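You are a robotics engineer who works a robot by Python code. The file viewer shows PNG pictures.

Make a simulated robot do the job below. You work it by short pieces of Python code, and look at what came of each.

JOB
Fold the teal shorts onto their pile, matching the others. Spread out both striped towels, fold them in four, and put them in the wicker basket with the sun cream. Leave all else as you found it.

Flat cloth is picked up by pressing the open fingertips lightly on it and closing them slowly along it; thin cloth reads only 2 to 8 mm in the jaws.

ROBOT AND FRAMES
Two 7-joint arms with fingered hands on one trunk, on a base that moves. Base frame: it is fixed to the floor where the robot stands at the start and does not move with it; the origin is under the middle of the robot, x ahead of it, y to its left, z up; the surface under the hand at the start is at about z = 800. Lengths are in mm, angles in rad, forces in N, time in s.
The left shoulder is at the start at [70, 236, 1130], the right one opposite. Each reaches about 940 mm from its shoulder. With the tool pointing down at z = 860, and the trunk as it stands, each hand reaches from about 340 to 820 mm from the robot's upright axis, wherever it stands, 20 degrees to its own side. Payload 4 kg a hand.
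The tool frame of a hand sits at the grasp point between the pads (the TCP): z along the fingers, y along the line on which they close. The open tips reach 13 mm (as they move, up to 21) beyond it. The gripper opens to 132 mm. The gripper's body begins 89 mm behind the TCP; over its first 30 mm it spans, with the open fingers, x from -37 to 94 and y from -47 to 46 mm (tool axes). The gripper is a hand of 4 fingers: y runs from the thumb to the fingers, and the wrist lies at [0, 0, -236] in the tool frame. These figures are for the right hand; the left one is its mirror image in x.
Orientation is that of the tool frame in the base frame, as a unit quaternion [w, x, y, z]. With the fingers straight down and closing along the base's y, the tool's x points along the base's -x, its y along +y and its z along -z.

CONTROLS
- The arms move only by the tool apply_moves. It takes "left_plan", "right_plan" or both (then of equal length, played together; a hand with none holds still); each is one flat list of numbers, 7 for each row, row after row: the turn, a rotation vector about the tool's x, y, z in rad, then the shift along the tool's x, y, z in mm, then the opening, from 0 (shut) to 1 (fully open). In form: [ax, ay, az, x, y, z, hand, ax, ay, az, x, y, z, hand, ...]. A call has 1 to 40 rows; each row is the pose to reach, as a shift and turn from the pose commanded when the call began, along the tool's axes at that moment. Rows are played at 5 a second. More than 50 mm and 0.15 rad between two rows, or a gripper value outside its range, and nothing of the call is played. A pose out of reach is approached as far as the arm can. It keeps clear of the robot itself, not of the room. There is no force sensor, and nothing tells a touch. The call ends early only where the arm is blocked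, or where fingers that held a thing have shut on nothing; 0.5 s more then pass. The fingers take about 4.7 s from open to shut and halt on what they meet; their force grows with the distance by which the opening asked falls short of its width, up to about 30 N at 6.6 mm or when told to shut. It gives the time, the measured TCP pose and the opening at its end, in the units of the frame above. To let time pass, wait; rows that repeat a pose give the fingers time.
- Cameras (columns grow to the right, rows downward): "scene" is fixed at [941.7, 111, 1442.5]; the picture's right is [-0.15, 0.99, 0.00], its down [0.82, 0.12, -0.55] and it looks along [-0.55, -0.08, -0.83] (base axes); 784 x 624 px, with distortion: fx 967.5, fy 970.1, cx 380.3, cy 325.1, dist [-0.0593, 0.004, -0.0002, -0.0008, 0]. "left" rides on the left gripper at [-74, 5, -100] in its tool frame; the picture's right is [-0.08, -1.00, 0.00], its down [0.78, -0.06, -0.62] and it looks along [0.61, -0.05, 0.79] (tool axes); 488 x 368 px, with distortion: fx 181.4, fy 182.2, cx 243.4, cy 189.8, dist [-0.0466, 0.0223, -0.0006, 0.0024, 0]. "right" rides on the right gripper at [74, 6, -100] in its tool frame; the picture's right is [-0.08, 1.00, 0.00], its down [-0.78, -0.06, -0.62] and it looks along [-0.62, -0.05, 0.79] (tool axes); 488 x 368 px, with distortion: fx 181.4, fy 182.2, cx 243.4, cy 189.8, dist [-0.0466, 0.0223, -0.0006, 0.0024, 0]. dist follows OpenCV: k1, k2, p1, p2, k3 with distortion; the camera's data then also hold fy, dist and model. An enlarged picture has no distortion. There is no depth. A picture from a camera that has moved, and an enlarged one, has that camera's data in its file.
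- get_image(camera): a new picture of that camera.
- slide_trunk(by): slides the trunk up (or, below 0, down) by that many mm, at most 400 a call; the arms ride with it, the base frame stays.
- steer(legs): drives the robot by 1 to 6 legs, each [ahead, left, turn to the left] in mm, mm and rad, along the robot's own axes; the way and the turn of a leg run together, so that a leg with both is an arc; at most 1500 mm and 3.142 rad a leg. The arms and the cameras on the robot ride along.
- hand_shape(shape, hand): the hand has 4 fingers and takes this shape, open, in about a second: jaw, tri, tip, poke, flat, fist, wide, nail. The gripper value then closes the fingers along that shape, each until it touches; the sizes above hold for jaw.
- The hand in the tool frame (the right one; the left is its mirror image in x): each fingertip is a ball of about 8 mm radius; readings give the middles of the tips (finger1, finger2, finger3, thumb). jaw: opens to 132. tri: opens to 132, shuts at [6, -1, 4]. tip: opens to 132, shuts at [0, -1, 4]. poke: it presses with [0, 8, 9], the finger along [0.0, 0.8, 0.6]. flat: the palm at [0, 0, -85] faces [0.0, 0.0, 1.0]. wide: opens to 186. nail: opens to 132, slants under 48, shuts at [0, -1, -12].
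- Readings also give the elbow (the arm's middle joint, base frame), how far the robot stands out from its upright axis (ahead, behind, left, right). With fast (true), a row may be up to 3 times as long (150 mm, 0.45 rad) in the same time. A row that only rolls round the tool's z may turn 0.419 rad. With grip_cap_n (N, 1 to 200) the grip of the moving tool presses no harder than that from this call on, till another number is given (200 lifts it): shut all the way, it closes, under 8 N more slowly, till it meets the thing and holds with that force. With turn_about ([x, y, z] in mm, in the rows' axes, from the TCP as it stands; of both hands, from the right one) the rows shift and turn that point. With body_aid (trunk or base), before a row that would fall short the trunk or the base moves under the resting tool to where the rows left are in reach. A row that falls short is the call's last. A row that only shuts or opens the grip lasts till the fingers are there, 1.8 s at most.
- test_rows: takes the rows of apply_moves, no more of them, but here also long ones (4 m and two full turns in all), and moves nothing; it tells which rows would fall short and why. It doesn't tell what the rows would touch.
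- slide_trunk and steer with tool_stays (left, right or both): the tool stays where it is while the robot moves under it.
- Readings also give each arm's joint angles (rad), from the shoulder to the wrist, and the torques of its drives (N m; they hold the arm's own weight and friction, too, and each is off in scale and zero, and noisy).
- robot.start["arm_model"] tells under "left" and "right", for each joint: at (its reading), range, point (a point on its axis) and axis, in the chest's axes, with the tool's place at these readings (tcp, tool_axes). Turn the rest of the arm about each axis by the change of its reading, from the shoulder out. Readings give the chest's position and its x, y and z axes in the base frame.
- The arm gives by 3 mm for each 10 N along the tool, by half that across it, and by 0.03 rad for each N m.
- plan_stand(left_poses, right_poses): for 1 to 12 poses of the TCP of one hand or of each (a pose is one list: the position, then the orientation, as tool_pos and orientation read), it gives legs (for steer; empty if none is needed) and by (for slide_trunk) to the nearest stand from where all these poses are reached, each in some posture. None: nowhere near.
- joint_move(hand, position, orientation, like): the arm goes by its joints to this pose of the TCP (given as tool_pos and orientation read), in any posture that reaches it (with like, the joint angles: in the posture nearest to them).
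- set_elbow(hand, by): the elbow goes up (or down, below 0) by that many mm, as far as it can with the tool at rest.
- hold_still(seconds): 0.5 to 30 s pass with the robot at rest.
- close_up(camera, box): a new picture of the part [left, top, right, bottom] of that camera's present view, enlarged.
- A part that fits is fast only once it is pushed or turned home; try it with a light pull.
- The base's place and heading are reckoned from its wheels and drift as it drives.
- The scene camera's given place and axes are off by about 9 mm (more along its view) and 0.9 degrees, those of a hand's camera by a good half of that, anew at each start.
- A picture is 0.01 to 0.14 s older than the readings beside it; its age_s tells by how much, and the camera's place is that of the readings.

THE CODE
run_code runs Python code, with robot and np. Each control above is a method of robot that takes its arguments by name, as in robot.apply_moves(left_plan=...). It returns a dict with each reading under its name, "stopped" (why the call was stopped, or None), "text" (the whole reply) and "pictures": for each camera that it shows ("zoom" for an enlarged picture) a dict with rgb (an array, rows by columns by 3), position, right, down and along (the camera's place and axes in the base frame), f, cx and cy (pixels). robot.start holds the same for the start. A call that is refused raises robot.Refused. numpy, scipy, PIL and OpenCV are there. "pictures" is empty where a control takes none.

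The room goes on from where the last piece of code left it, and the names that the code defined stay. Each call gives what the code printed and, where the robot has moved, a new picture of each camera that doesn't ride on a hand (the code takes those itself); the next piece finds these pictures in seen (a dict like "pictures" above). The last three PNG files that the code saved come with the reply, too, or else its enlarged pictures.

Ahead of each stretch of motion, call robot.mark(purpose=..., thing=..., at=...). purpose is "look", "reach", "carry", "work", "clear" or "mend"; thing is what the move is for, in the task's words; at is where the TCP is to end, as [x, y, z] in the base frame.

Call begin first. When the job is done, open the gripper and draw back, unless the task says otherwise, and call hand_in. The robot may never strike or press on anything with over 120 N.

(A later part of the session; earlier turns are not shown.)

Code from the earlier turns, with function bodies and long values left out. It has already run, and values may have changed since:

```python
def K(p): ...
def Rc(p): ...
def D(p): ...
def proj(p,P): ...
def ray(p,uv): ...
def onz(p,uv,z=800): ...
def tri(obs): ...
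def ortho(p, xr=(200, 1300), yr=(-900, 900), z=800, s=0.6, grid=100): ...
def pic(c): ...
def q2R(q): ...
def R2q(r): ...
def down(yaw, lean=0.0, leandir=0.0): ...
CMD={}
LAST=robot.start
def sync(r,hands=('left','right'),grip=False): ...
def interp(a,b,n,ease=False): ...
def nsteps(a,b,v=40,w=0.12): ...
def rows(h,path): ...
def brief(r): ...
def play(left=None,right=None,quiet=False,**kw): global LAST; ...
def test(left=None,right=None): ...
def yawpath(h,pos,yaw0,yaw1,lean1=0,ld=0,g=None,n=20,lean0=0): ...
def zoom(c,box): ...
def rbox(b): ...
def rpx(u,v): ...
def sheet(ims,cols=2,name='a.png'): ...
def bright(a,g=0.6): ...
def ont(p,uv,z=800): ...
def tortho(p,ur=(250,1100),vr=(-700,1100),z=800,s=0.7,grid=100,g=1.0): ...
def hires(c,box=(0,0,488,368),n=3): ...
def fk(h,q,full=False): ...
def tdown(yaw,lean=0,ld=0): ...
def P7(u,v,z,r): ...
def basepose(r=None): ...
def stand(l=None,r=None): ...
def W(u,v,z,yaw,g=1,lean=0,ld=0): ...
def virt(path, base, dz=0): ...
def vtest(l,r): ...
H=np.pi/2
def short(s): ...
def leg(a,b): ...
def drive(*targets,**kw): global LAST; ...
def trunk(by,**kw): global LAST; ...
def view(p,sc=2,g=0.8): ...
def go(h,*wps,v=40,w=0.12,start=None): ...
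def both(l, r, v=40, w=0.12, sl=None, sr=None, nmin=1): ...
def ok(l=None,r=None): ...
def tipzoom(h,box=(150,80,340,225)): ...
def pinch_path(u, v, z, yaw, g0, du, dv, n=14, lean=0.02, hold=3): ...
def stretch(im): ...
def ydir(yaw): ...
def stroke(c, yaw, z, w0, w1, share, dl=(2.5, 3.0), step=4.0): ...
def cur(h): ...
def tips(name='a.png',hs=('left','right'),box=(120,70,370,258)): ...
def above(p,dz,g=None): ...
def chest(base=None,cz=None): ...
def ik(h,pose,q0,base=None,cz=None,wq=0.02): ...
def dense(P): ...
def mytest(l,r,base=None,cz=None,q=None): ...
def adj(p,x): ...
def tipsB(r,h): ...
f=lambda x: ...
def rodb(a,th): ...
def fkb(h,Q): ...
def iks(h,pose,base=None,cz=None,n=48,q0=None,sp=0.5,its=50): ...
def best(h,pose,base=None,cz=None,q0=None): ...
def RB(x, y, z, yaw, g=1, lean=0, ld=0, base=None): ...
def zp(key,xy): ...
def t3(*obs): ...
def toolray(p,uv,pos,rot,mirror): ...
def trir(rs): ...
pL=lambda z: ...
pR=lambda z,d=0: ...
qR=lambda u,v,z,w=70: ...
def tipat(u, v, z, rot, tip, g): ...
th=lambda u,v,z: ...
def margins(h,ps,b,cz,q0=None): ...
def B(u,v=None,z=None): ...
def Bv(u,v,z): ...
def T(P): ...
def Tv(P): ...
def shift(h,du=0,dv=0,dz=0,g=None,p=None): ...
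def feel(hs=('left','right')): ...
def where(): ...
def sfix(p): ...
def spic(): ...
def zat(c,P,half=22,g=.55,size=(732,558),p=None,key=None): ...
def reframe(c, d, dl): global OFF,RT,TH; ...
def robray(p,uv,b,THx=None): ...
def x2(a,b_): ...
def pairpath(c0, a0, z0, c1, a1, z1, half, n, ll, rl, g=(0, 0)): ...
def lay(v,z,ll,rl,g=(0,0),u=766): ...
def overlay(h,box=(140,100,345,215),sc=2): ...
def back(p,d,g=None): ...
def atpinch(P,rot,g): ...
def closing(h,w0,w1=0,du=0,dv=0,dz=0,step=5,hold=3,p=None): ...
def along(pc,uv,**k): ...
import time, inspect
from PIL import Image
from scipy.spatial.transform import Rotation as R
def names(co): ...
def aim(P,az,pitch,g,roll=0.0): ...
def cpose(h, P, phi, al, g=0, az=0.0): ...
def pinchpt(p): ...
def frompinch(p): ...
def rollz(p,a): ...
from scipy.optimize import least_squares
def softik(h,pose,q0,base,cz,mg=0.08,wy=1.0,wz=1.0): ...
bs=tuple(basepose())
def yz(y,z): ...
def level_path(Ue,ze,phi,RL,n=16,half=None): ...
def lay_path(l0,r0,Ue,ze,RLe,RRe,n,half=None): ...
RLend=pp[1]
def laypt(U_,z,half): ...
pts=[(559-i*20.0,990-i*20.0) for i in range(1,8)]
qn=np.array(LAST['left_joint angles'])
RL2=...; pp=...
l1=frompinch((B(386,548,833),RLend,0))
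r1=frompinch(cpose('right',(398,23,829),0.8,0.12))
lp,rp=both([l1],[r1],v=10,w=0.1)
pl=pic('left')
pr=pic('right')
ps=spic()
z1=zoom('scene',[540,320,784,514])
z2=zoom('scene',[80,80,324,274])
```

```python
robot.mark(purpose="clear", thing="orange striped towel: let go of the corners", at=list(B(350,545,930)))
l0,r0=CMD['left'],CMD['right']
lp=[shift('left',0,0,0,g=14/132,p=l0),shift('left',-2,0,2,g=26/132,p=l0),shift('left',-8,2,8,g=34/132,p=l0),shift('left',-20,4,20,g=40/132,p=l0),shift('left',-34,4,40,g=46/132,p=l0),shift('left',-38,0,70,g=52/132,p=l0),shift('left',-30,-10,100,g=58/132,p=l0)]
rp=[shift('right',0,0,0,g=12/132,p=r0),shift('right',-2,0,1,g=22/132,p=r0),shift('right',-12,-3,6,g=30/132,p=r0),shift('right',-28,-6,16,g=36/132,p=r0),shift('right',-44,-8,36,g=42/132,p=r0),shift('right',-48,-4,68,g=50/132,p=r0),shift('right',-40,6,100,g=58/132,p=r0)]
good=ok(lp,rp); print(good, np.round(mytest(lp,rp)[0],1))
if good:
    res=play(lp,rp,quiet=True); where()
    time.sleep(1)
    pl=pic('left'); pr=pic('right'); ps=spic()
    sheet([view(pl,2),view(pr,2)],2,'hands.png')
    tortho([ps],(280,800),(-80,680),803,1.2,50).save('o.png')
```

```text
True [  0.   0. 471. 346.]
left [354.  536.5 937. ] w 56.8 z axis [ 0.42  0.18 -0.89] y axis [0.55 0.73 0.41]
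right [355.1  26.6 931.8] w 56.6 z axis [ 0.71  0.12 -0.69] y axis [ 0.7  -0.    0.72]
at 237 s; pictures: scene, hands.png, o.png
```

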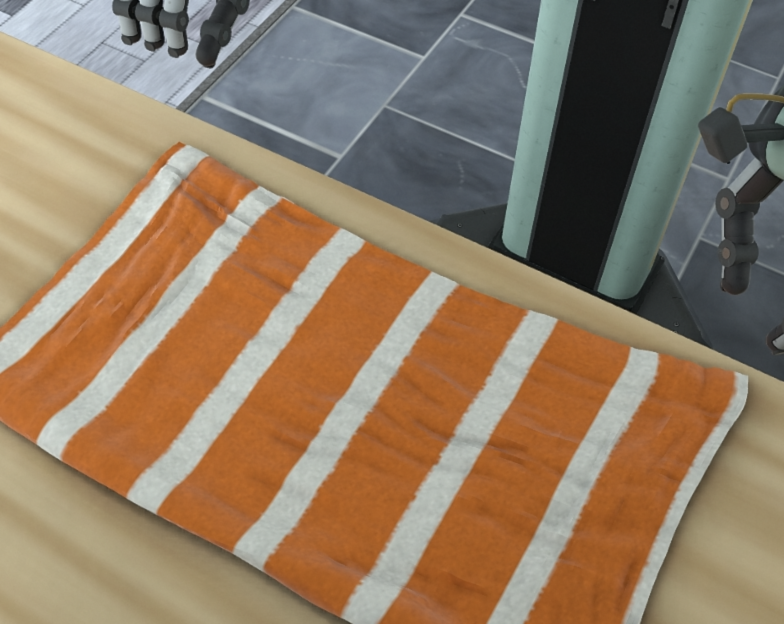

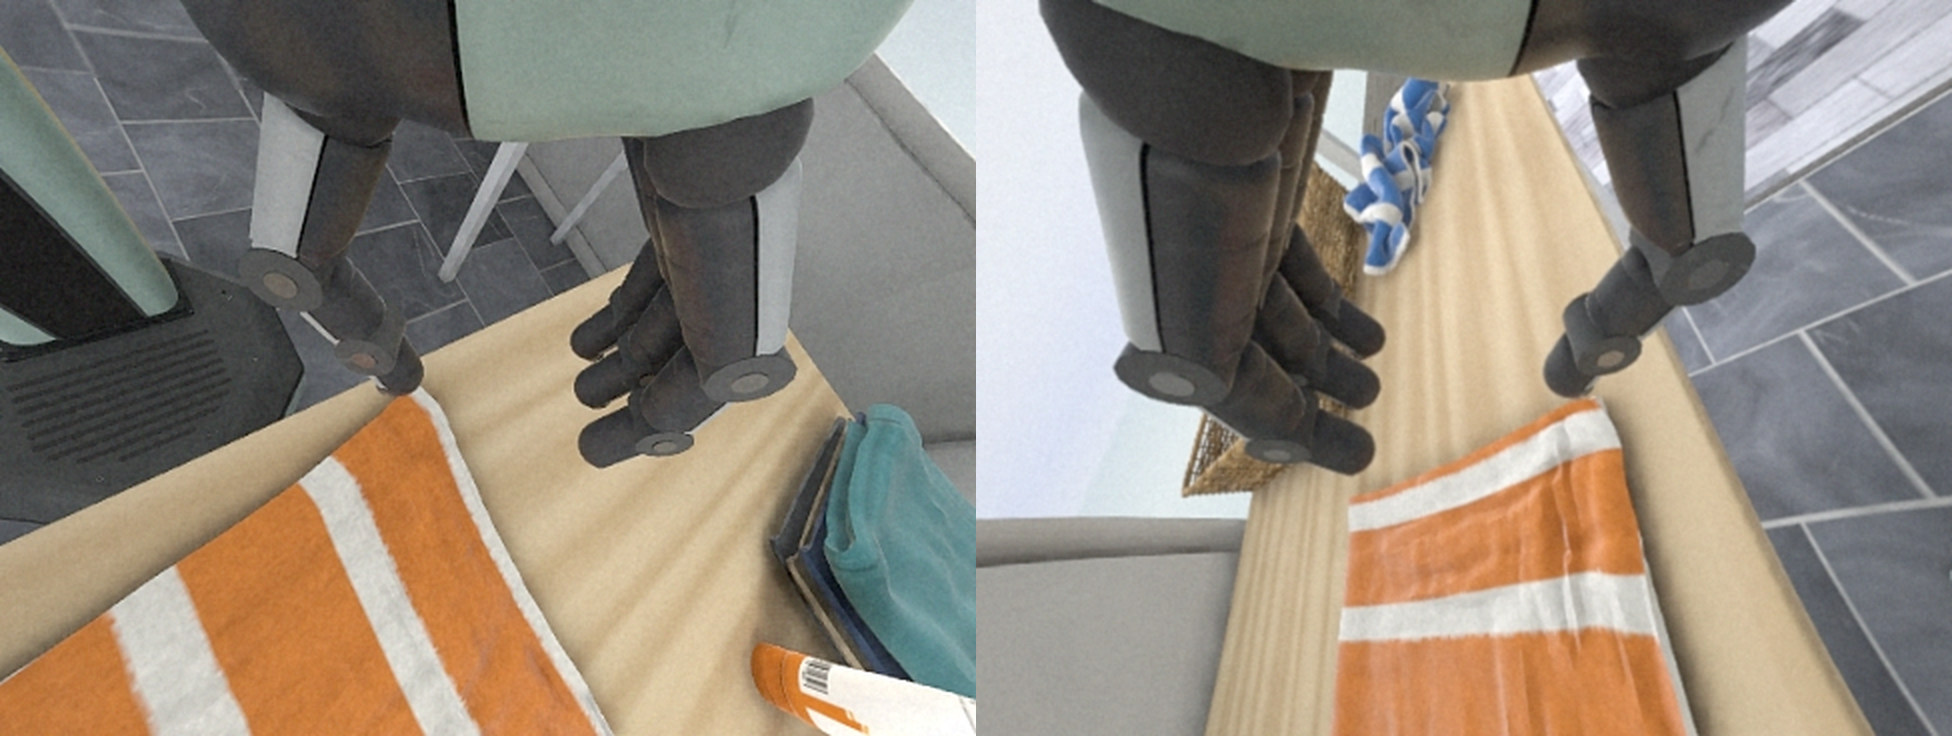

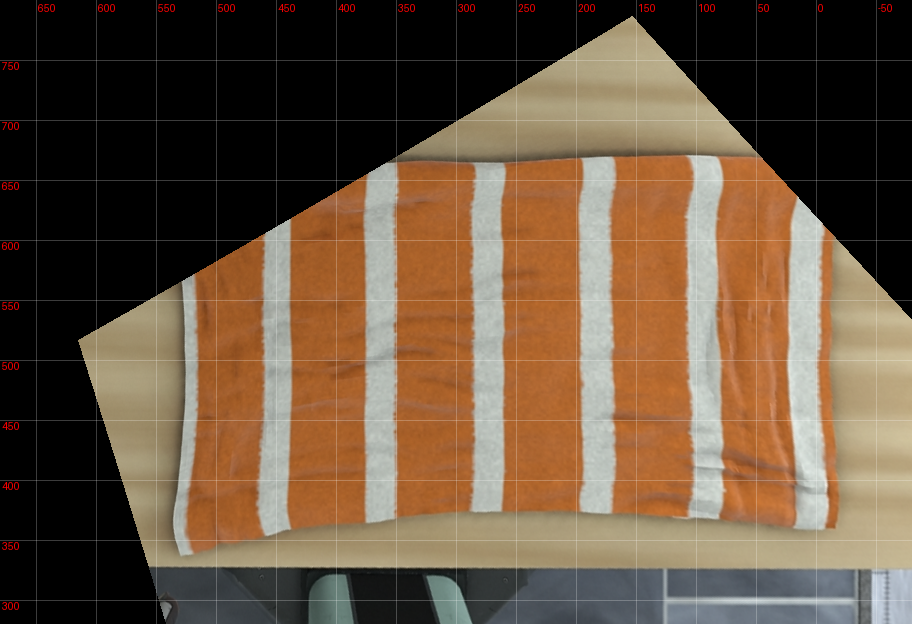

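```python
pairs=[]
# (scene px),(hand pic, px in doubled rotated view)
for sxy,(p,xy) in [((207,154),(pr,(1621-976,447))),((260,187),(pr,(1645-976,573))),((284,197),(pr,(1656-976,634))),((37,441),(pr,(1340-976,607))),((62,459),(pr,(1338-976,640))),
                   ((659,352),(pl,(333,456))),((631,348),(pl,(300,480))),((557,319),(pl,(174,566))),((528,310),(pl,(108,612)))]:
    s=ont(ps,sxy,804)[0][:2]; t=ont(p,rpx(*xy),804)[0][:2]; pairs.append((s,t)); print(np.round(s),np.round(t),np.round(t-s,1))
def fit2(pairs):
    S=np.array([p[0] for p in pairs]); Tt=np.array([p[1] for p in pairs]); cs,ct=S.mean(0),Tt.mean(0)
    A=(S-cs); Bq=(Tt-ct); a=np.arctan2((A[:,0]*Bq[:,1]-A[:,1]*Bq[:,0]).sum(),(A*Bq).sum())
    M=np.array([[np.cos(a),-np.sin(a)],[np.sin(a),np.cos(a)]])
    print('rot',round(a,4),'shift',np.round(ct-cs,1),'at',np.round(cs),'res',np.round(np.linalg.norm(A@M.T-Bq,axis=1),1))
    return lambda x:(np.array(x[:2],float)-cs)@M.T+ct
s2t=fit2(pairs)
tortho([pl],(280,800),(-80,680),804,1.2,50).save('ol.png'); tortho([pr],(280,800),(-80,680),804,1.2,50).save('or.png')
```

```text
[360.  18.] [358.  34.] [-1.9 16.6]
[369.  83.] [365.  96.] [-4.7 12.5]
[368. 109.] [367. 120.] [-0.9 11.4]
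[668.  82.] [662. 107.] [-5.4 24.9]
[670. 109.] [661. 133.] [-8.3 23.8]
[353. 460.] [342. 490.] [-10.6  30.8]
[361. 438.] [346. 470.] [-14.7  31.3]
[365. 375.] [355. 408.] [-10.1  33.2]
[369. 350.] [359. 384.] [-10.1  34. ]
rot 0.0134 shift [-7.4 24.3] at [431. 225.] res [ 7.3 11.  13.   2.6  4.4  7.6  9.1  9.8 10.6]
at 237 s; pictures: ol.png, or.png
```

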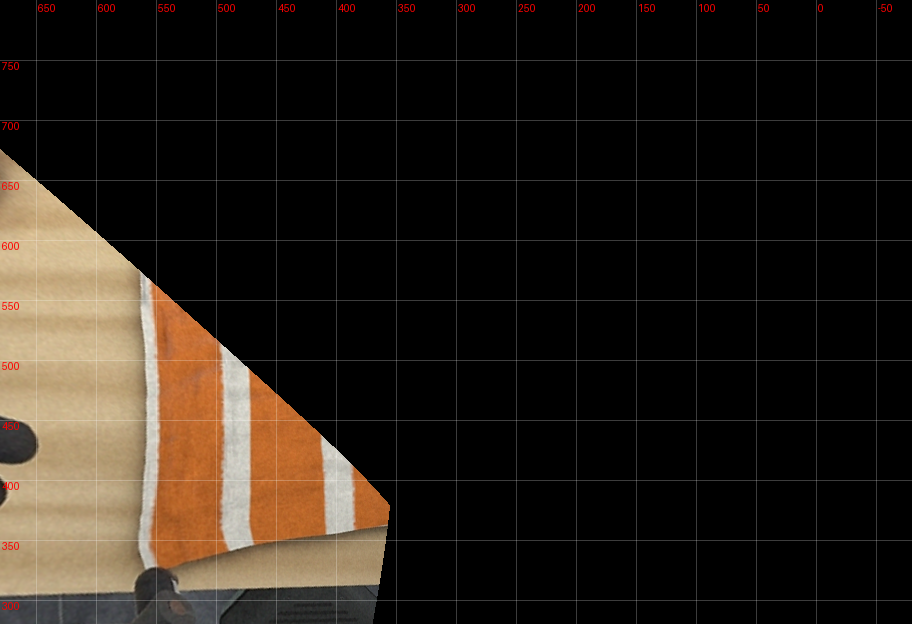

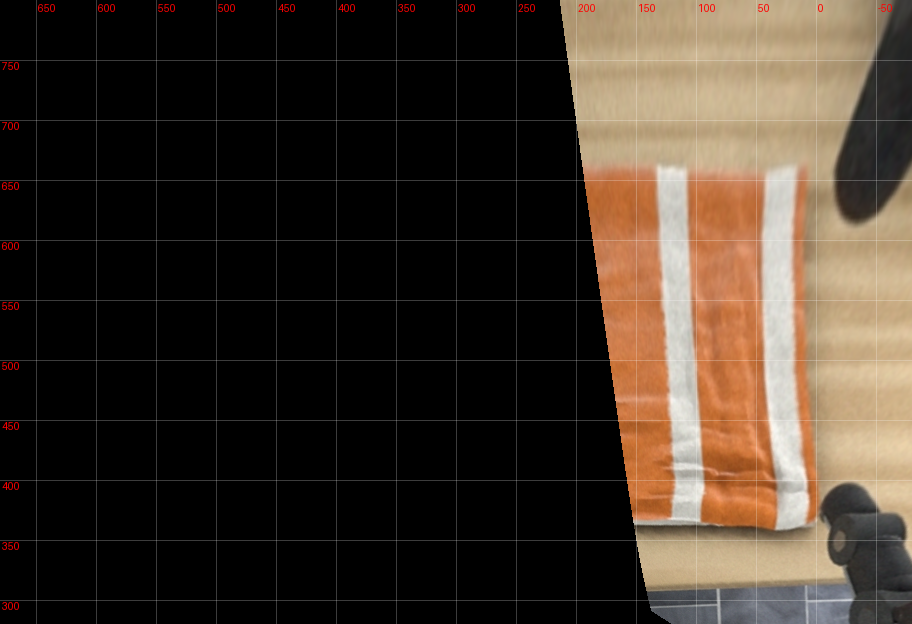

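```python
st=stroke((500,280),0,814.5,100,0,0.5)
print(len(st))
for p in st[::3]+[st[-1]]:
    print(np.round(T(p[0]),1),np.round(Tv(p[1].apply([0,0,1])),3),round(p[2]*132,1))
import dis
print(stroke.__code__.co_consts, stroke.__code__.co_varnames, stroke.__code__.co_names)
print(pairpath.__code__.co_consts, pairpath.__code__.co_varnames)
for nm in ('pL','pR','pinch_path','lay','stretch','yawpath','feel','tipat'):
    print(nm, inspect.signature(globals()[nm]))
a_,b_=pairpath((500,280),0,900,(500,280),H,1000,100,3,(0,0.2),(0,0.2),(0,0))
for p,q_ in zip(a_,b_): print(np.round(T(p[0])),np.round(T(q_[0])),np.round(Tv(p[1].apply([0,1,0])),2),np.round(Tv(p[1].apply([0,0,1])),2))
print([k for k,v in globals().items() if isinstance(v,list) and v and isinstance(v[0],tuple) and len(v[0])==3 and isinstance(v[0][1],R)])
```

```text
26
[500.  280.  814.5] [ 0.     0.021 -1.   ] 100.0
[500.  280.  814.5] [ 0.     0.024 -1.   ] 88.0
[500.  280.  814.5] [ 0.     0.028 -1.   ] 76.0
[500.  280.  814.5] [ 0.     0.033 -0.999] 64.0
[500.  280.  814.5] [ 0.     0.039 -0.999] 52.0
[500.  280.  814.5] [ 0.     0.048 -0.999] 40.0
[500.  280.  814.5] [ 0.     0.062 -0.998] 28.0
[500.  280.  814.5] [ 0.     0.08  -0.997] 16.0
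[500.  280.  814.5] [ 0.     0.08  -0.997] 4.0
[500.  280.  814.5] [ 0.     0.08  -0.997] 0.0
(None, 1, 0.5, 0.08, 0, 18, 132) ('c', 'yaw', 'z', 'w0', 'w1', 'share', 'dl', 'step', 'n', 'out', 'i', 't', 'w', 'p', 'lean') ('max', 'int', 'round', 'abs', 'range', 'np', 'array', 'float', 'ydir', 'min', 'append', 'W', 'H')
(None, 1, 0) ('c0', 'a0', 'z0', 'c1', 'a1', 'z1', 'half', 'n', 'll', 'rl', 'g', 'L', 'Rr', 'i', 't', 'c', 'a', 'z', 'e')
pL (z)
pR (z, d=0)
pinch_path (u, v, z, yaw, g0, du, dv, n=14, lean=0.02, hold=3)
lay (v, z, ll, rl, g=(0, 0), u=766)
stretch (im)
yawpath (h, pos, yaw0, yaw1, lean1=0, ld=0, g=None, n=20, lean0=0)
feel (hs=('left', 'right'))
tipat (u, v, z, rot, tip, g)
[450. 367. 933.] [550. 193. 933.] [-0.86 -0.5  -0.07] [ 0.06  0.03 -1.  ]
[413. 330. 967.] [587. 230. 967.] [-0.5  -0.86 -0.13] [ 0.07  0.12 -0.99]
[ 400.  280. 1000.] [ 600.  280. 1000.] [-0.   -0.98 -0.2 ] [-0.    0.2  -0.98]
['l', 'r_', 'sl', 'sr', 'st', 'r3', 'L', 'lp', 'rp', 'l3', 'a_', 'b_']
at 237 s; pictures: none, as the robot has not moved
```

```python
hl=W(607,288,1040,0,100/132); hr=W(413,281,1040,0,100/132)
lp,rp=both([W(480,450,1010,-0.3,0.6,0.25,0.3),hl],[W(390,140,1000,-0.8,0.6,0.4,0.1),hr],v=35,w=0.12)
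print(len(lp),np.round(mytest(lp,rp)[0],1)); good=ok(lp,rp); print(good)
for cz in (1300,1250):
    print(cz,margins('left',[W(607,288,812,0),W(511,385,1130,H,0,0.2,0),W(760,385,1090,H,0,0.3,0),W(470,385,838,H,0,0.8,0)],basepose(),cz),margins('right',[W(413,281,812,0),W(511,190,1130,H,0,0.2,0),W(760,190,1090,H,0,0.3,0),W(470,190,838,H,0,0.8,0)],basepose(),cz))
if good:
    robot.mark(purpose="reach", thing="orange striped towel: its middle line for the first fold", at=list(B(607,288,815)))
    res=play(lp,rp,quiet=True)
    trunk(-160); where()
    pl=pic('left'); pr=pic('right'); ps=spic()
    sheet([view(pl,2),view(pr,2)],2,'hands.png')
    sheet([tortho([pl],(330,700),(150,420),804,2,25),tortho([pr],(330,700),(150,420),804,2,25)],2,'o.png')
```

```text
15 [  0.   0. 107. 345.]
True
1300 [0.16, 0.38, 0.31, 0.49] [0.4, 0.37, 0.24, 0.5]
1250 [0.23, 0.25, 0.26, 0.38] [0.43, 0.38, 0.22, 0.39]
chest [65.2, 259.6, 1289.8] None
left [607.6 287.7 881.2] w 99.5 z axis [ 0.  0. -1.] y axis [-0.  1.  0.]
right [413.3 280.  880.3] w 100.1 z axis [ 0.  0. -1.] y axis [-0.  1.  0.]
at 244 s; pictures: scene, hands.png, o.png
```

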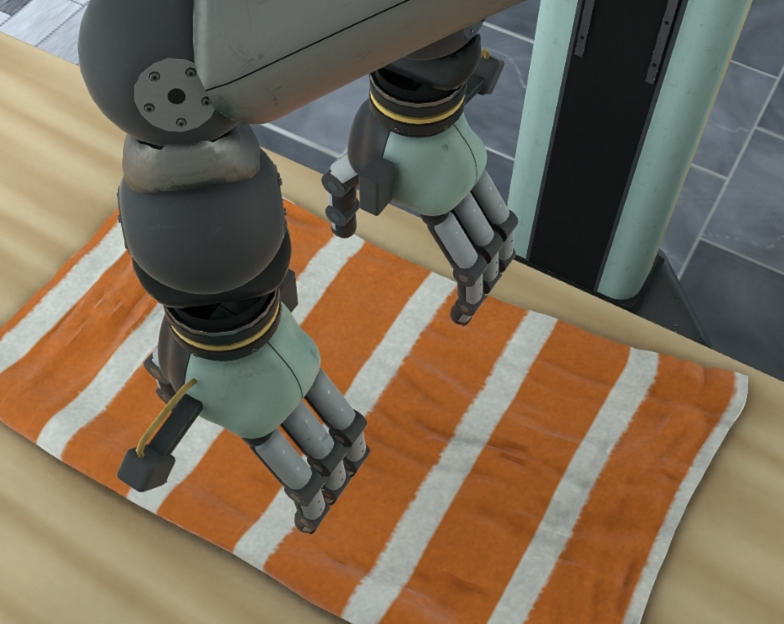

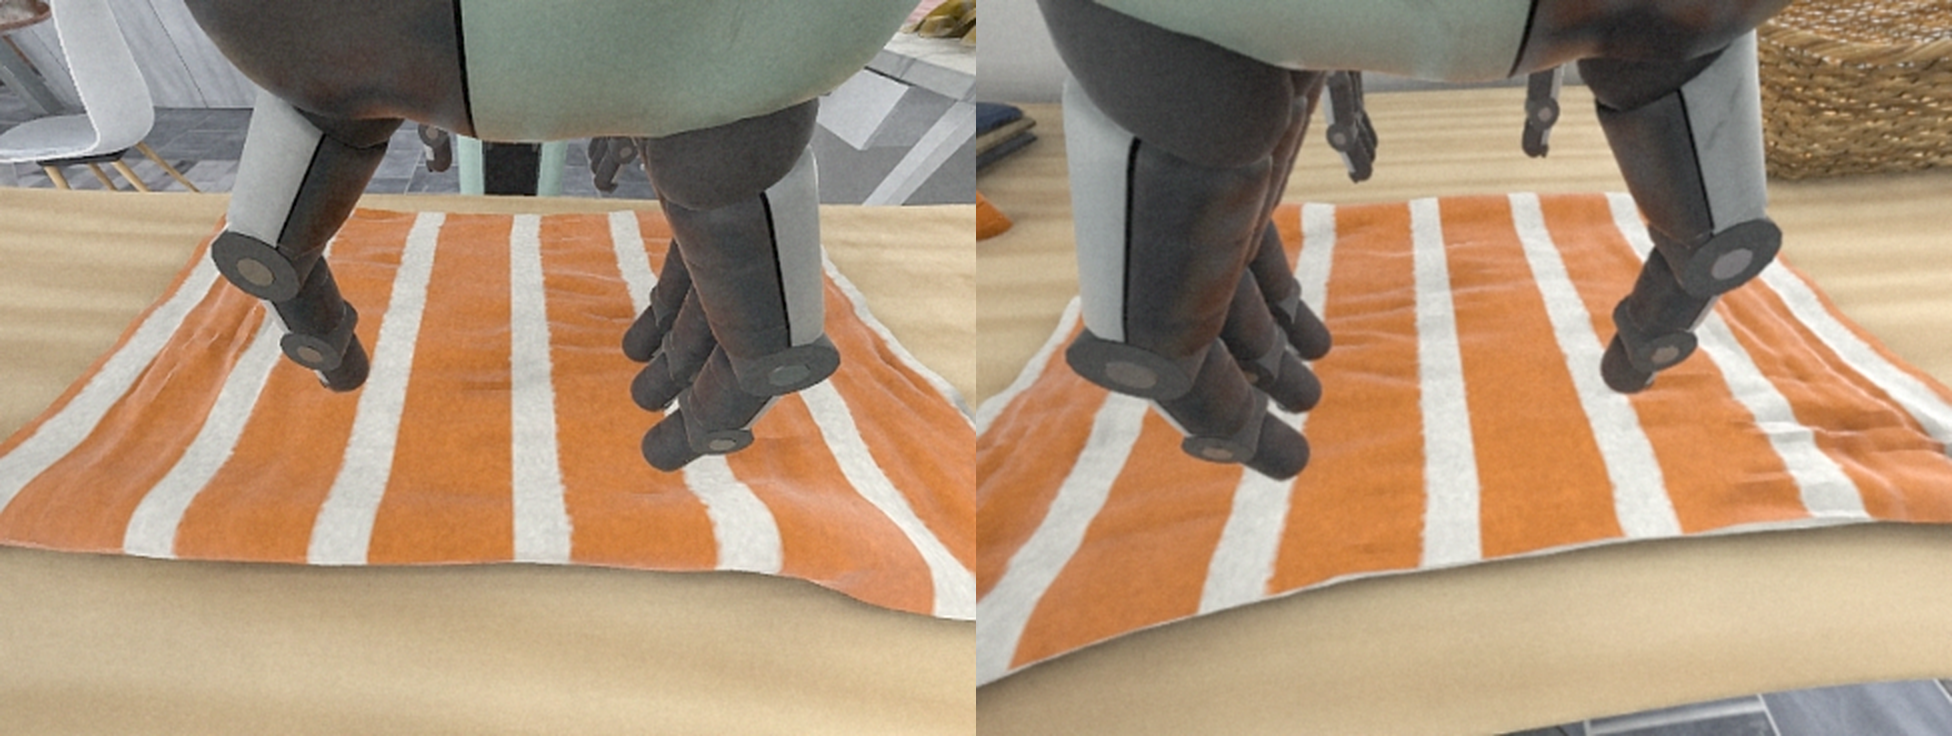

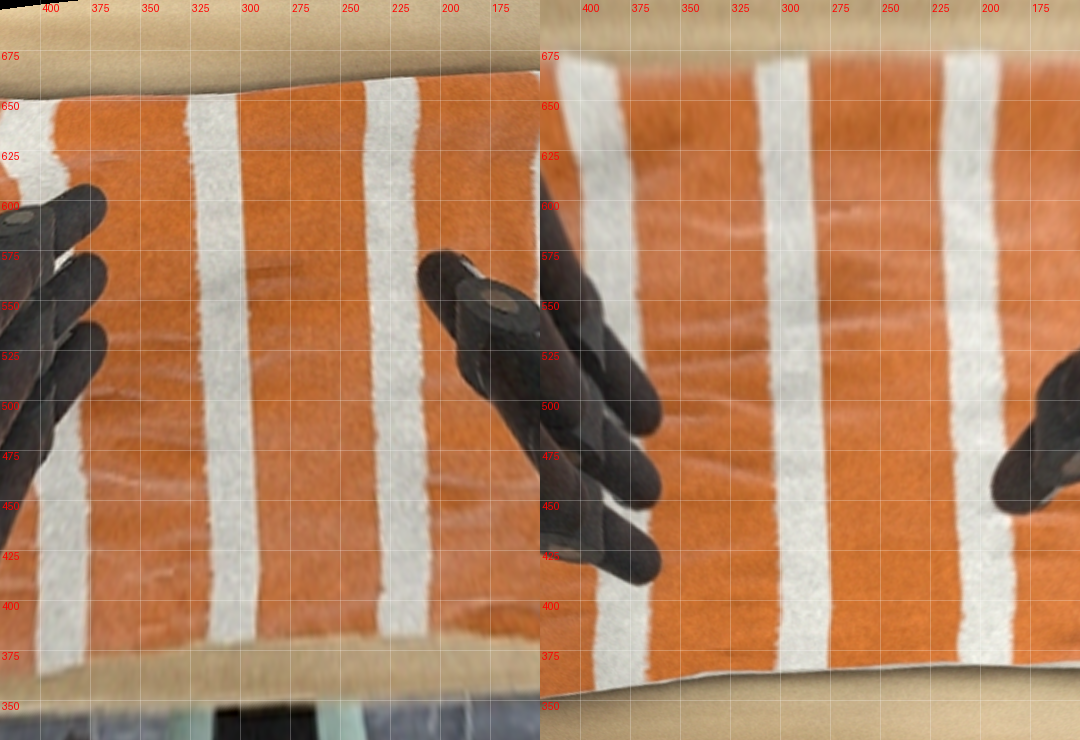

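```python
sL=stroke((607,294),0,812,100,0,0.5); sR=stroke((413,277),0,812,100,0,0.5)
lp=[above(sL[0],42),above(sL[0],20),above(sL[0],9),above(sL[0],4),sL[0],sL[0]]
rp=[above(sR[0],42),above(sR[0],20),above(sR[0],9),above(sR[0],4),sR[0],sR[0]]
res=play(lp,rp,quiet=True); feel(); where()
a=zat('left',(607,294,808),half=75,key='a',g=0.8); b=zat('right',(413,277,808),half=75,key='b',g=0.8)
sheet([a,b],2,'z.png')
```

```text
left at [607. 294. 812.] err [ 0.2 -0.2 31.2] w 99.5 tips z [4.5 5.2 5.2 2.4] y [ 58.8  58.2  58.  -59.8] tq56 [0.1, -0.12]
  right at [413. 277. 812.] err [-0.8 -0.1 19.5] w 100.1 tips z [5.5 6.2 6.1 3.9] y [ 57.6  57.2  56.2 -59.6] tq56 [0.09, -0.05]
left [607.2 293.8 843.2] w 99.5 z axis [-0.    0.02 -1.  ] y axis [0.   1.   0.02]
right [412.2 276.9 831.5] w 100.1 z axis [-0.    0.02 -1.  ] y axis [-0.    1.    0.02]
at 245 s; pictures: scene, z.png
```

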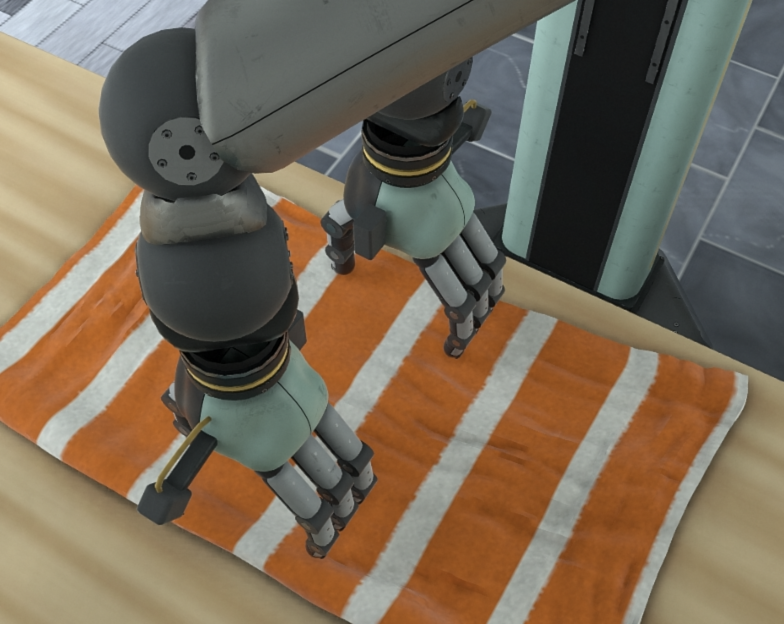

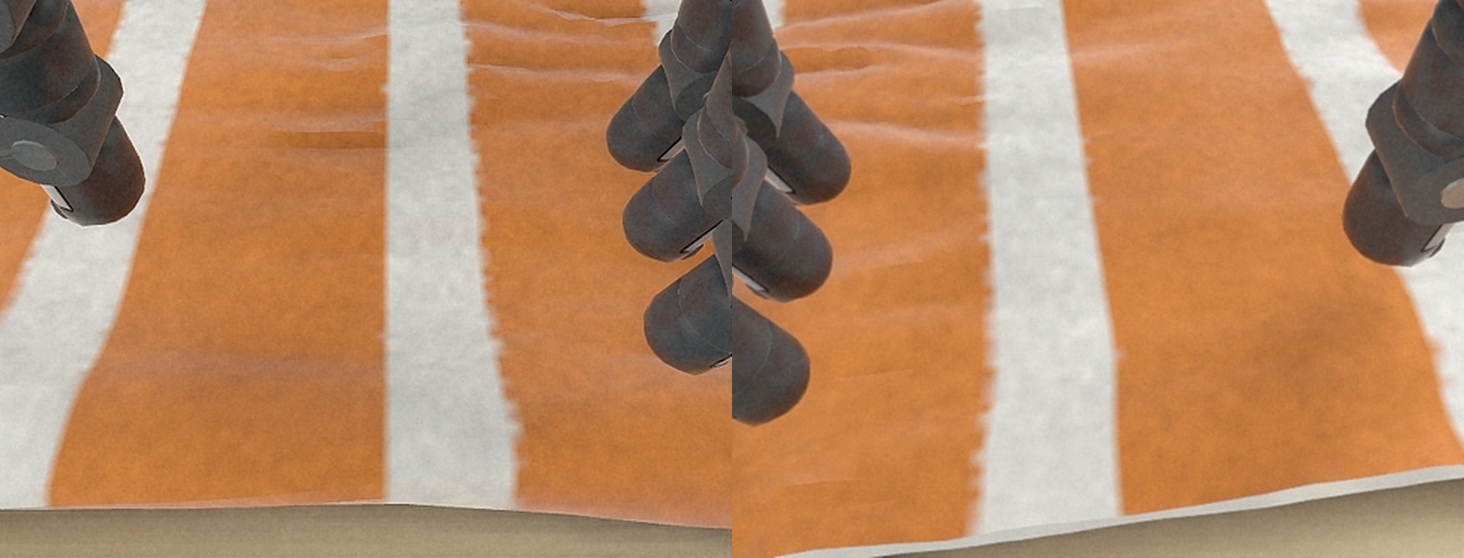

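```python
print(LAST['stopped']); print(LAST['text'][:1500]); print(LAST['left_elbow'],LAST['right_elbow'])
print(T(np.array(LAST['left_elbow'])),T(np.array(LAST['right_elbow'])))
```

```text
None
time: 245.0
left_tool_pos: [674.1, 61.8, 843.2]
left_orientation: [0.0, 0.176, 0.984, 0.01]
left_width: 99.5
left_shape: jaw
left_fingertips: [[-22.7, 58.8, 4.5], [-0.8, 58.2, 5.2], [22.7, 58.0, 5.2], [-0.6, -59.8, 2.4]]
left_joint angles: [1.464, -0.18, -2.061, 0.579, -1.223, 0.312, -2.32]
left_joint torques: [24.22, -0.26, 3.13, -3.34, 0.1, -0.12, 0.11]
left_elbow: [489.1, 266.9, 1241.0]
left hand out of reach, approached as far as the arm can: row 2 (row 2: the arm would meet the other arm; short by 13.0 mm and 0.0 rad)
right_tool_pos: [485.3, 113.6, 831.5]
right_orientation: [0.001, 0.176, 0.984, 0.01]
right_width: 100.1
right_shape: jaw
right_fingertips: [[22.7, 57.6, 5.5], [0.7, 57.2, 6.2], [-23.0, 56.2, 6.1], [0.3, -59.6, 3.9]]
right_joint angles: [1.489, 0.173, -1.934, 1.672, -1.183, -0.119, 1.51]
right_joint torques: [21.73, 0.62, 7.84, -0.33, 0.09, -0.05, 0.16]
right_elbow: [365.0, -126.2, 1252.1]
left joints allow a turn about the tool's z of: [1.047, -1.571]
right joints allow a turn about the tool's z of: [1.571, -4.887]
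trunk travel left (down, up): [-769.0, 171.0]
robot x, y, heading: [61.5, 263.5, -0.335]
stands out: [740.0, 290.0, 300.0, 330.0]
chest position: [65.5, 259.7, 1290.9]
chest axes: [[0.9446, -0.3281, -0.0044], [0.3281, 0.9446, 0.0001], [0.0041, -0.0016, 1.0]]
[489.1, 266.9, 1241.0] [365.0, -126.2, 1252.1]
[ 362.61712709  422.00419712 1241.        ] [ 382.48123554   10.25932806 1252.1       ]
at 245 s; pictures: none, as the robot has not moved
```

```python
o=fk('left',np.array(LAST['left_joint angles']),True); print([np.shape(x) for x in o])
def armpts(h,q,base,cz):
    c,Rb=chest(base,cz); o=fk(h,q,True)
    return np.array([T(Rb.apply(p)+c) for p in o[2]]), T(Rb.apply(o[0])+c)
bs=tuple(basepose()); cz=LAST['chest position'][2]
Pl,tl=armpts('left',np.array(LAST['left_joint angles']),bs,cz); Pr,tr=armpts('right',np.array(LAST['right_joint angles']),bs,cz)
print(np.round(Pl),np.round(tl)); print(np.round(Pr),np.round(tr))
```

```text
[(3,), (3, 3), (7, 3), (7, 3)]
[[  34.  434. 1291.]
 [  32.  507. 1291.]
 [ 135.  490. 1281.]
 [ 368.  424. 1242.]
 [ 591.  273. 1159.]
 [ 609.  291. 1085.]
 [ 609.  292. 1030.]] [610. 296. 848.]
[[  40.  109. 1291.]
 [  41.   36. 1291.]
 [ 144.   20. 1283.]
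 [ 387.   12. 1253.]
 [ 422.  272. 1149.]
 [ 414.  274. 1071.]
 [ 414.  275. 1016.]] [415. 279. 835.]
at 245 s; pictures: none, as the robot has not moved
```

```python
def segd(a,b,c,d):
    t=np.linspace(0,1,25)[:,None]; A=a+(b-a)*t; C=c+(d-c)*t
    return np.linalg.norm(A[:,None]-C[None],axis=2).min()
def armdist(Pl,Pr): return min(segd(Pl[i],Pl[i+1],Pr[j],Pr[j+1]) for i in (2,3,4,5) for j in (2,3,4,5))
def ikq3(h,pose,q0,base,cz,q3):
    c,Rb=chest(base,cz); p=Rb.inv().apply(pose[0]-c); Rt=(Rb.inv()*pose[1]).as_matrix()
    rg=np.array(robot.start['arm_model'][h]['range'])
    def res(q):
        o=fk(h,q); return np.r_[(o[0]-p)/30,(o[1]-Rt).ravel()*3,q[2]-q3]
    s=least_squares(res,np.clip(q0,rg[:,0]+1e-3,rg[:,1]-1e-3),bounds=(rg[:,0],rg[:,1]))
    return s.x,s.cost
ql=np.array(LAST['left_joint angles']); qr=np.array(LAST['right_joint angles'])
print('now',armdist(Pl,Pr))
for cz_ in (1291,1230):
  for (ul,ur) in ((607,413),(615,405)):
    qr_,_=ikq3('right',W(ur,277,812,0),qr,bs,cz_,qr[2]); Pr_,_=armpts('right',qr_,bs,cz_)
    for q3 in (-2.3,-2.06,-1.8,-1.5,-1.2):
        q_,c_=ikq3('left',W(ul,294,812,0),ql,bs,cz_,q3); Pl_,_=armpts('left',q_,bs,cz_)
        print(cz_,ul,q3,round(c_,4),np.round(Pl_[3]),round(armdist(Pl_,Pr_)),np.round(q_,2))
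```

```text
now 107.60560267705803
1291 607 -2.3 0.0 [ 365.  420. 1233.] 96 [ 1.46 -0.21 -2.3   0.62 -1.02  0.48 -2.16]
1291 607 -2.06 0.0 [ 356.  404. 1210.] 90 [ 1.36 -0.24 -2.06  0.4  -1.2   0.31 -2.41]
1291 607 -1.8 0.0007 [ 348.  389. 1201.] 87 [ 1.31 -0.28 -1.81  0.22 -1.28  0.1  -2.62]
1291 607 -1.5 0.002 [ 348.  390. 1201.] 97 [ 1.28 -0.27 -1.5   0.15 -1.3  -0.18 -2.78]
1291 607 -1.2 0.0009 [ 350.  392. 1204.] 105 [ 1.26 -0.27 -1.19  0.08 -1.27 -0.46 -2.94]
1291 615 -2.3 0.0 [ 355.  398. 1214.] 87 [ 1.39 -0.27 -2.3   0.42 -1.08  0.52 -2.27]
1291 615 -2.06 0.0026 [ 348.  389. 1203.] 84 [ 1.34 -0.29 -2.08  0.28 -1.2   0.35 -2.47]
1291 615 -1.8 0.0086 [ 348.  390. 1201.] 92 [ 1.31 -0.27 -1.82  0.22 -1.26  0.11 -2.61]
1291 615 -1.5 0.0122 [ 349.  391. 1201.] 101 [ 1.28 -0.27 -1.5   0.15 -1.28 -0.18 -2.78]
1291 615 -1.2 0.0089 [ 350.  393. 1204.] 109 [ 1.26 -0.27 -1.18  0.08 -1.25 -0.47 -2.96]
1230 607 -2.3 0.0 [ 375.  442. 1231.] 108 [ 1.63 -0.14 -2.3   0.85 -1.01  0.51 -2.05]
1230 607 -2.06 0.0 [ 374.  444. 1205.] 111 [ 1.54 -0.12 -2.06  0.72 -1.21  0.34 -2.25]
1230 607 -1.8 0.0 [ 371.  440. 1183.] 115 [ 1.45 -0.12 -1.8   0.59 -1.35  0.11 -2.42]
1230 607 -1.5 0.0 [ 368.  435. 1167.] 120 [ 1.37 -0.14 -1.5   0.47 -1.44 -0.17 -2.57]
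1230 607 -1.2 0.0013 [ 363.  422. 1161.] 119 [ 1.33 -0.18 -1.2   0.32 -1.47 -0.46 -2.73]
1230 615 -2.3 0.0 [ 373.  433. 1222.] 110 [ 1.6  -0.17 -2.3   0.76 -1.04  0.54 -2.1 ]
1230 615 -2.06 0.0 [ 371.  429. 1197.] 110 [ 1.51 -0.17 -2.06  0.61 -1.24  0.36 -2.31]
1230 615 -1.8 0.0 [ 366.  418. 1179.] 108 [ 1.43 -0.19 -1.8   0.43 -1.36  0.13 -2.51]
1230 615 -1.5 0.0 [ 360.  403. 1172.] 105 [ 1.38 -0.23 -1.5   0.25 -1.42 -0.15 -2.69]
1230 615 -1.2 0.0 [ 361.  406. 1169.] 113 [ 1.35 -0.23 -1.2   0.2  -1.43 -0.45 -2.81]
at 245 s; pictures: none, as the robot has not moved
```

```python
for b_ in [(10,330,0.02),(10,380,0.02),(0,360,-0.15),(20,400,-0.2),(30,350,-0.1)]:
    qr_,c1=ikq3('right',W(413,277,812,0),qr,b_,1291,qr[2]); Pr_,_=armpts('right',qr_,b_,1291)
    q_,c_=ikq3('left',W(607,294,812,0),ql,b_,1291,ql[2]); Pl_,_=armpts('left',q_,b_,1291)
    vc=b_[1]-20
    print(b_,round(c_+c1,4),round(armdist(Pl_,Pr_)),np.round(q_,2),np.round(qr_,2))
    print('    ',margins('left',[W(800,vc+97,1090,H,0,0.3,0),W(510,vc+97,838,H,0,0.8,0)],b_,1291),margins('right',[W(800,vc-97,1090,H,0,0.3,0),W(510,vc-97,838,H,0,0.8,0)],b_,1291))
```

```text
(10, 330, 0.02) 0.0 125 [ 1.42 -0.21 -2.06  0.74 -1.15  0.23 -2.12] [ 1.41  0.34 -1.93  1.88 -1.22 -0.27  1.54]
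     [0.04, 0.51] [0.29, 0.43]
(10, 380, 0.02) 0.0048 111 [ 1.36 -0.4  -2.08  0.45 -1.18  0.28 -2.2 ] [ 1.4   0.49 -1.93  1.96 -1.21 -0.3   1.46]
     [0.04, 0.5] [0.28, 0.43]
(0, 360, -0.15) 0.0 146 [ 1.46 -0.02 -2.06  0.93 -1.11  0.2  -1.97] [ 1.42  0.22 -1.93  1.75 -1.21 -0.21  1.37]
     [0.24, 0.42] [0.03, 0.56]
(20, 400, -0.2) 0.0 153 [ 1.47 -0.02 -2.06  0.99 -1.1   0.18 -1.87] [ 1.41  0.28 -1.93  1.83 -1.21 -0.24  1.33]
     [0.19, 0.36] [0.0, 0.54]
(30, 350, -0.1) 0.0 150 [ 1.48 -0.02 -2.06  1.06 -1.1   0.15 -1.9 ] [ 1.4   0.26 -1.93  1.87 -1.23 -0.27  1.49]
     [0.32, 0.4] [0.2, 0.45]
at 245 s; pictures: none, as the robot has not moved
```

```python
print(np.round(T(CMD['left'][0]),1),np.round(T(CMD['right'][0]),1))
robot.mark(purpose="reach", thing="orange striped towel: its middle line for the first fold", at=list(B(607,294,812)))
drive((25,330,-0.08),tool_stays='both'); where()
print(np.round(T(CMD['left'][0]),1),np.round(T(CMD['right'][0]),1))
pl=pic('left'); pr=pic('right')
sheet([tortho([pl],(330,700),(150,420),804,2,25),tortho([pr],(330,700),(150,420),804,2,25)],2,'o.png')
print(LAST['left_joint angles'],LAST['right_joint angles'])
```

```text
[607. 294. 812.] [413. 277. 812.]
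base [ 2.29370e+01  3.23975e+02 -7.60000e-02] stopped None
left [604.  294.2 843.6] w 99.5 z axis [ 0.    0.02 -1.  ] y axis [-0.    1.    0.02]
right [411.1 277.3 832.1] w 100.1 z axis [-0.    0.02 -1.  ] y axis [0.   1.   0.02]
[604.  294.2 843.6] [411.1 277.3 832.1]
[1.48, 0.038, -1.894, 1.091, -1.258, 0.054, -1.984] [1.491, 0.23, -1.96, 1.901, -1.187, -0.206, 1.566]
at 247 s; pictures: scene, o.png
```

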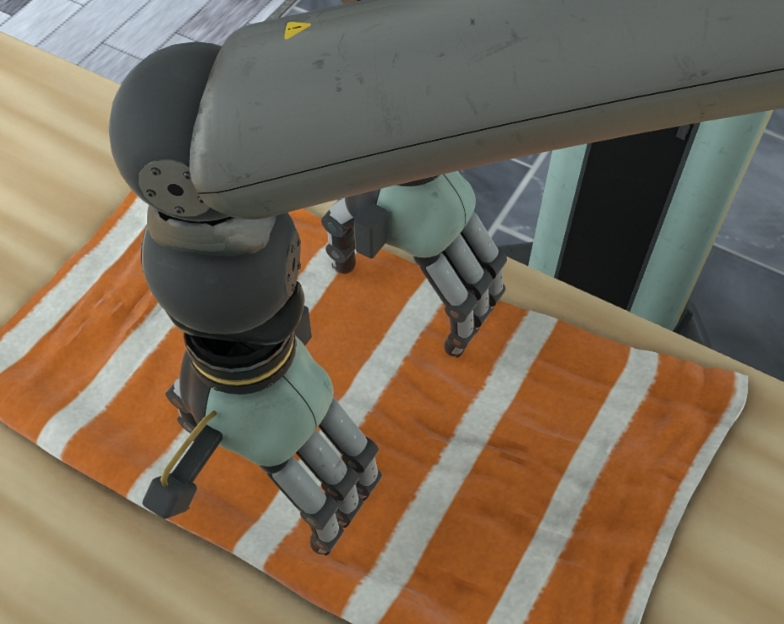

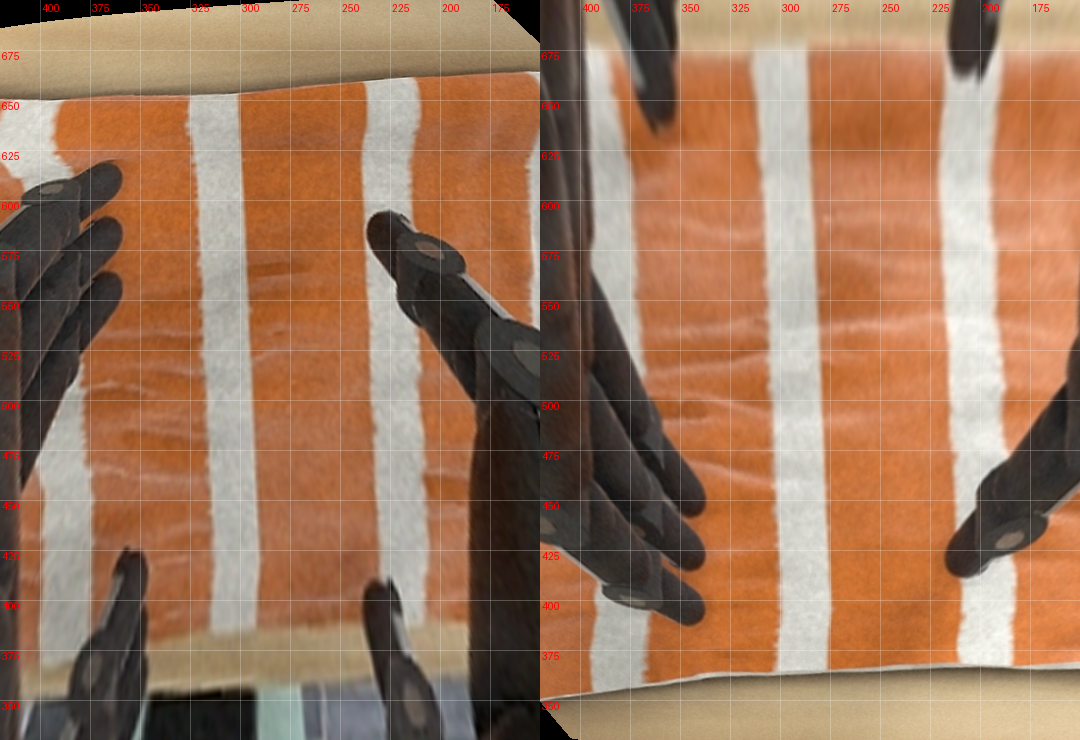

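```python
sL=stroke((606,292.5),0,812,100,0,0.5); sR=stroke((412,277),0,812,100,0,0.5)
lp=[above(sL[0],16),above(sL[0],8),above(sL[0],3),sL[0],sL[0]]
rp=[above(sR[0],12),above(sR[0],7),above(sR[0],3),sR[0],sR[0]]
res=play(lp,rp,quiet=True); feel(); where()
print([l for l in LAST['text'].split('\n') if 'reach' in l or 'short' in l])
a=zat('left',(607,294,808),half=75,key='a',g=0.8); b=zat('right',(413,277,808),half=75,key='b',g=0.8)
sheet([a,b],2,'z.png')
```

```text
left at [606.  292.5 812. ] err [0.2 0.1 1.1] w 99.5 tips z [4.5 5.2 5.2 2.4] y [ 58.8  58.2  58.  -59.8] tq56 [0.21, -0.14]
  right at [412. 277. 812.] err [ 0.9 -0.3  1.7] w 100.1 tips z [5.5 6.3 6.1 3.2] y [ 57.6  58.2  56.2 -59.2] tq56 [0.51, 0.0]
left [606.2 292.6 813.1] w 99.5 z axis [ 0.    0.02 -1.  ] y axis [0.   1.   0.02]
right [412.9 276.7 813.7] w 100.1 z axis [-0.    0.02 -1.  ] y axis [0.   1.   0.02]
[]
at 249 s; pictures: scene, z.png
```

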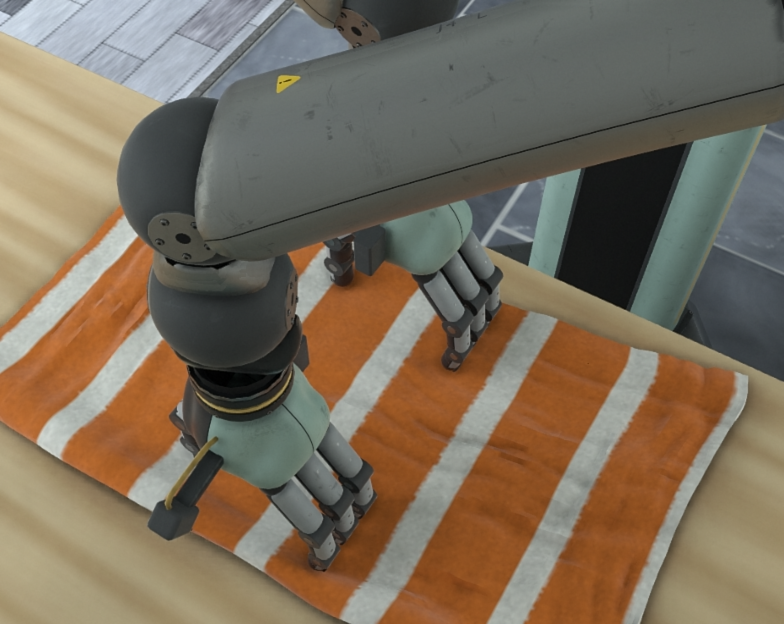

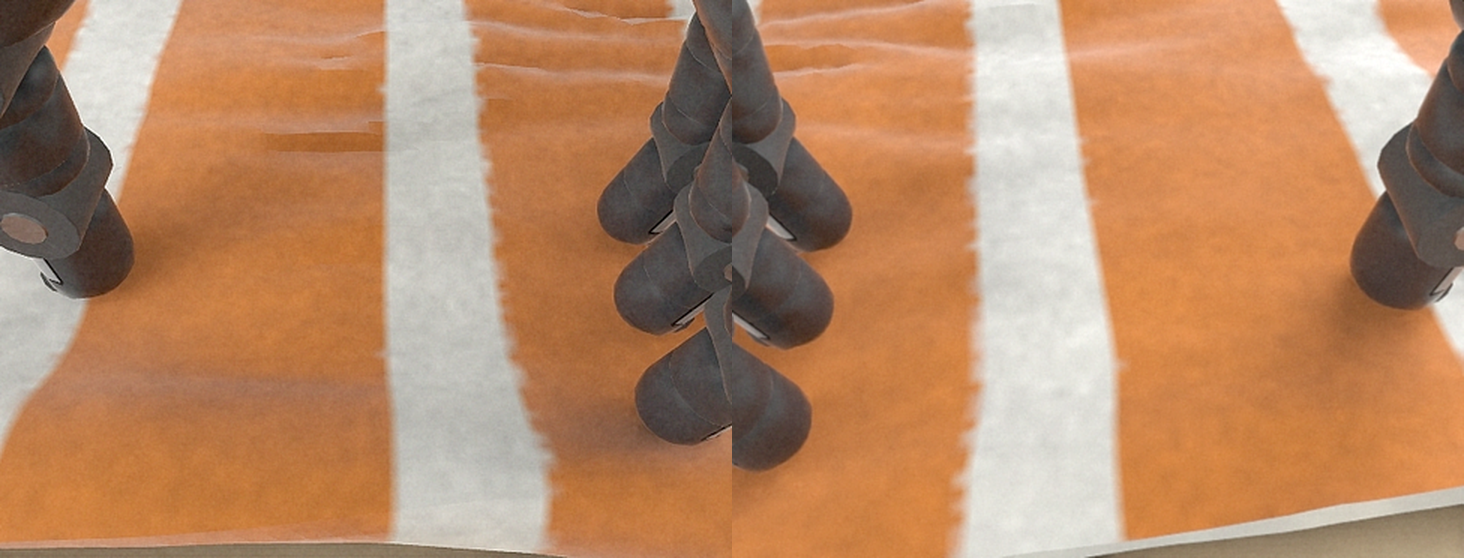

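```python
sL=stroke((606,292.5),0,808.8,100,0,0.5); sR=stroke((412,277),0,811,100,0,0.5)
robot.mark(purpose="work", thing="orange striped towel: pinch up its middle line", at=list(B(606,292.5,809)))
res=play(sL[:11],sR[:11],quiet=True); feel()
a=zat('left',(607,294,815),half=75,key='a',g=0.8); b=zat('right',(413,277,815),half=75,key='b',g=0.8)
sheet([a,b],2,'z.png')
```

```text
left at [606.  292.5 808.8] err [1.5 0.4 3.1] w 50.8 tips z [3.7 3.  4.5 0.4] y [ 34.8  34.8  34.8 -28.8] tq56 [0.68, -0.02]
  right at [412. 277. 811.] err [0.5 0.7 2.2] w 49.1 tips z [5.2 5.1 4.9 2.2] y [ 34.3  34.3  33.5 -28.5] tq56 [-0.01, -0.05]
at 252 s; pictures: scene, z.png
```

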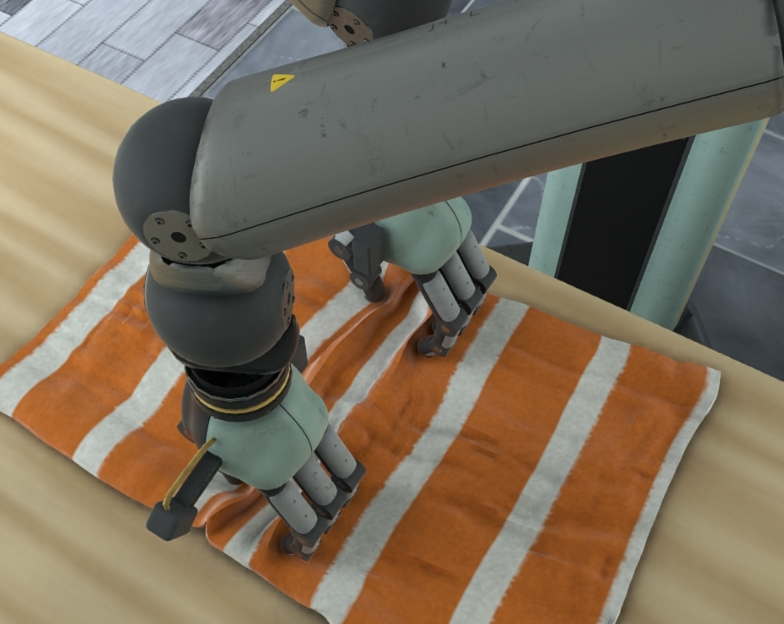

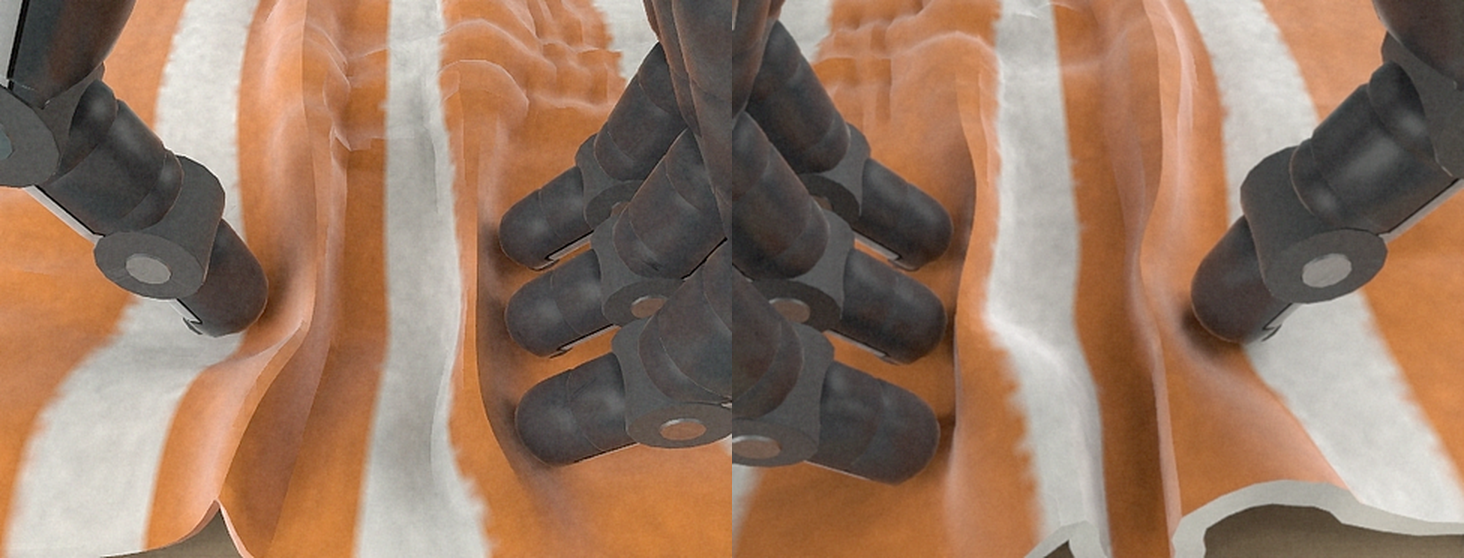

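```python
res=play(sL[11:]+[sL[-1]]*2,sR[11:]+[sR[-1]]*2,quiet=True); feel()
a=zat('left',(607,294,815),half=75,key='a',g=0.8); b=zat('right',(413,277,815),half=75,key='b',g=0.8)
sheet([a,b],2,'z.png')
```

```text
left at [606.  292.5 808.8] err [0.9 0.6 3.6] w 13.8 tips z [4.1 5.1 5.  0.2] y [13.4 16.9 12.  -9.7] tq56 [0.78, 0.02]
  right at [412. 277. 811.] err [1.1 1.  1.8] w 12.9 tips z [4.4 5.3 3.7 1. ] y [12.6 15.3 13.  -8.9] tq56 [-0.13, 0.17]
at 256 s; pictures: scene, z.png
```

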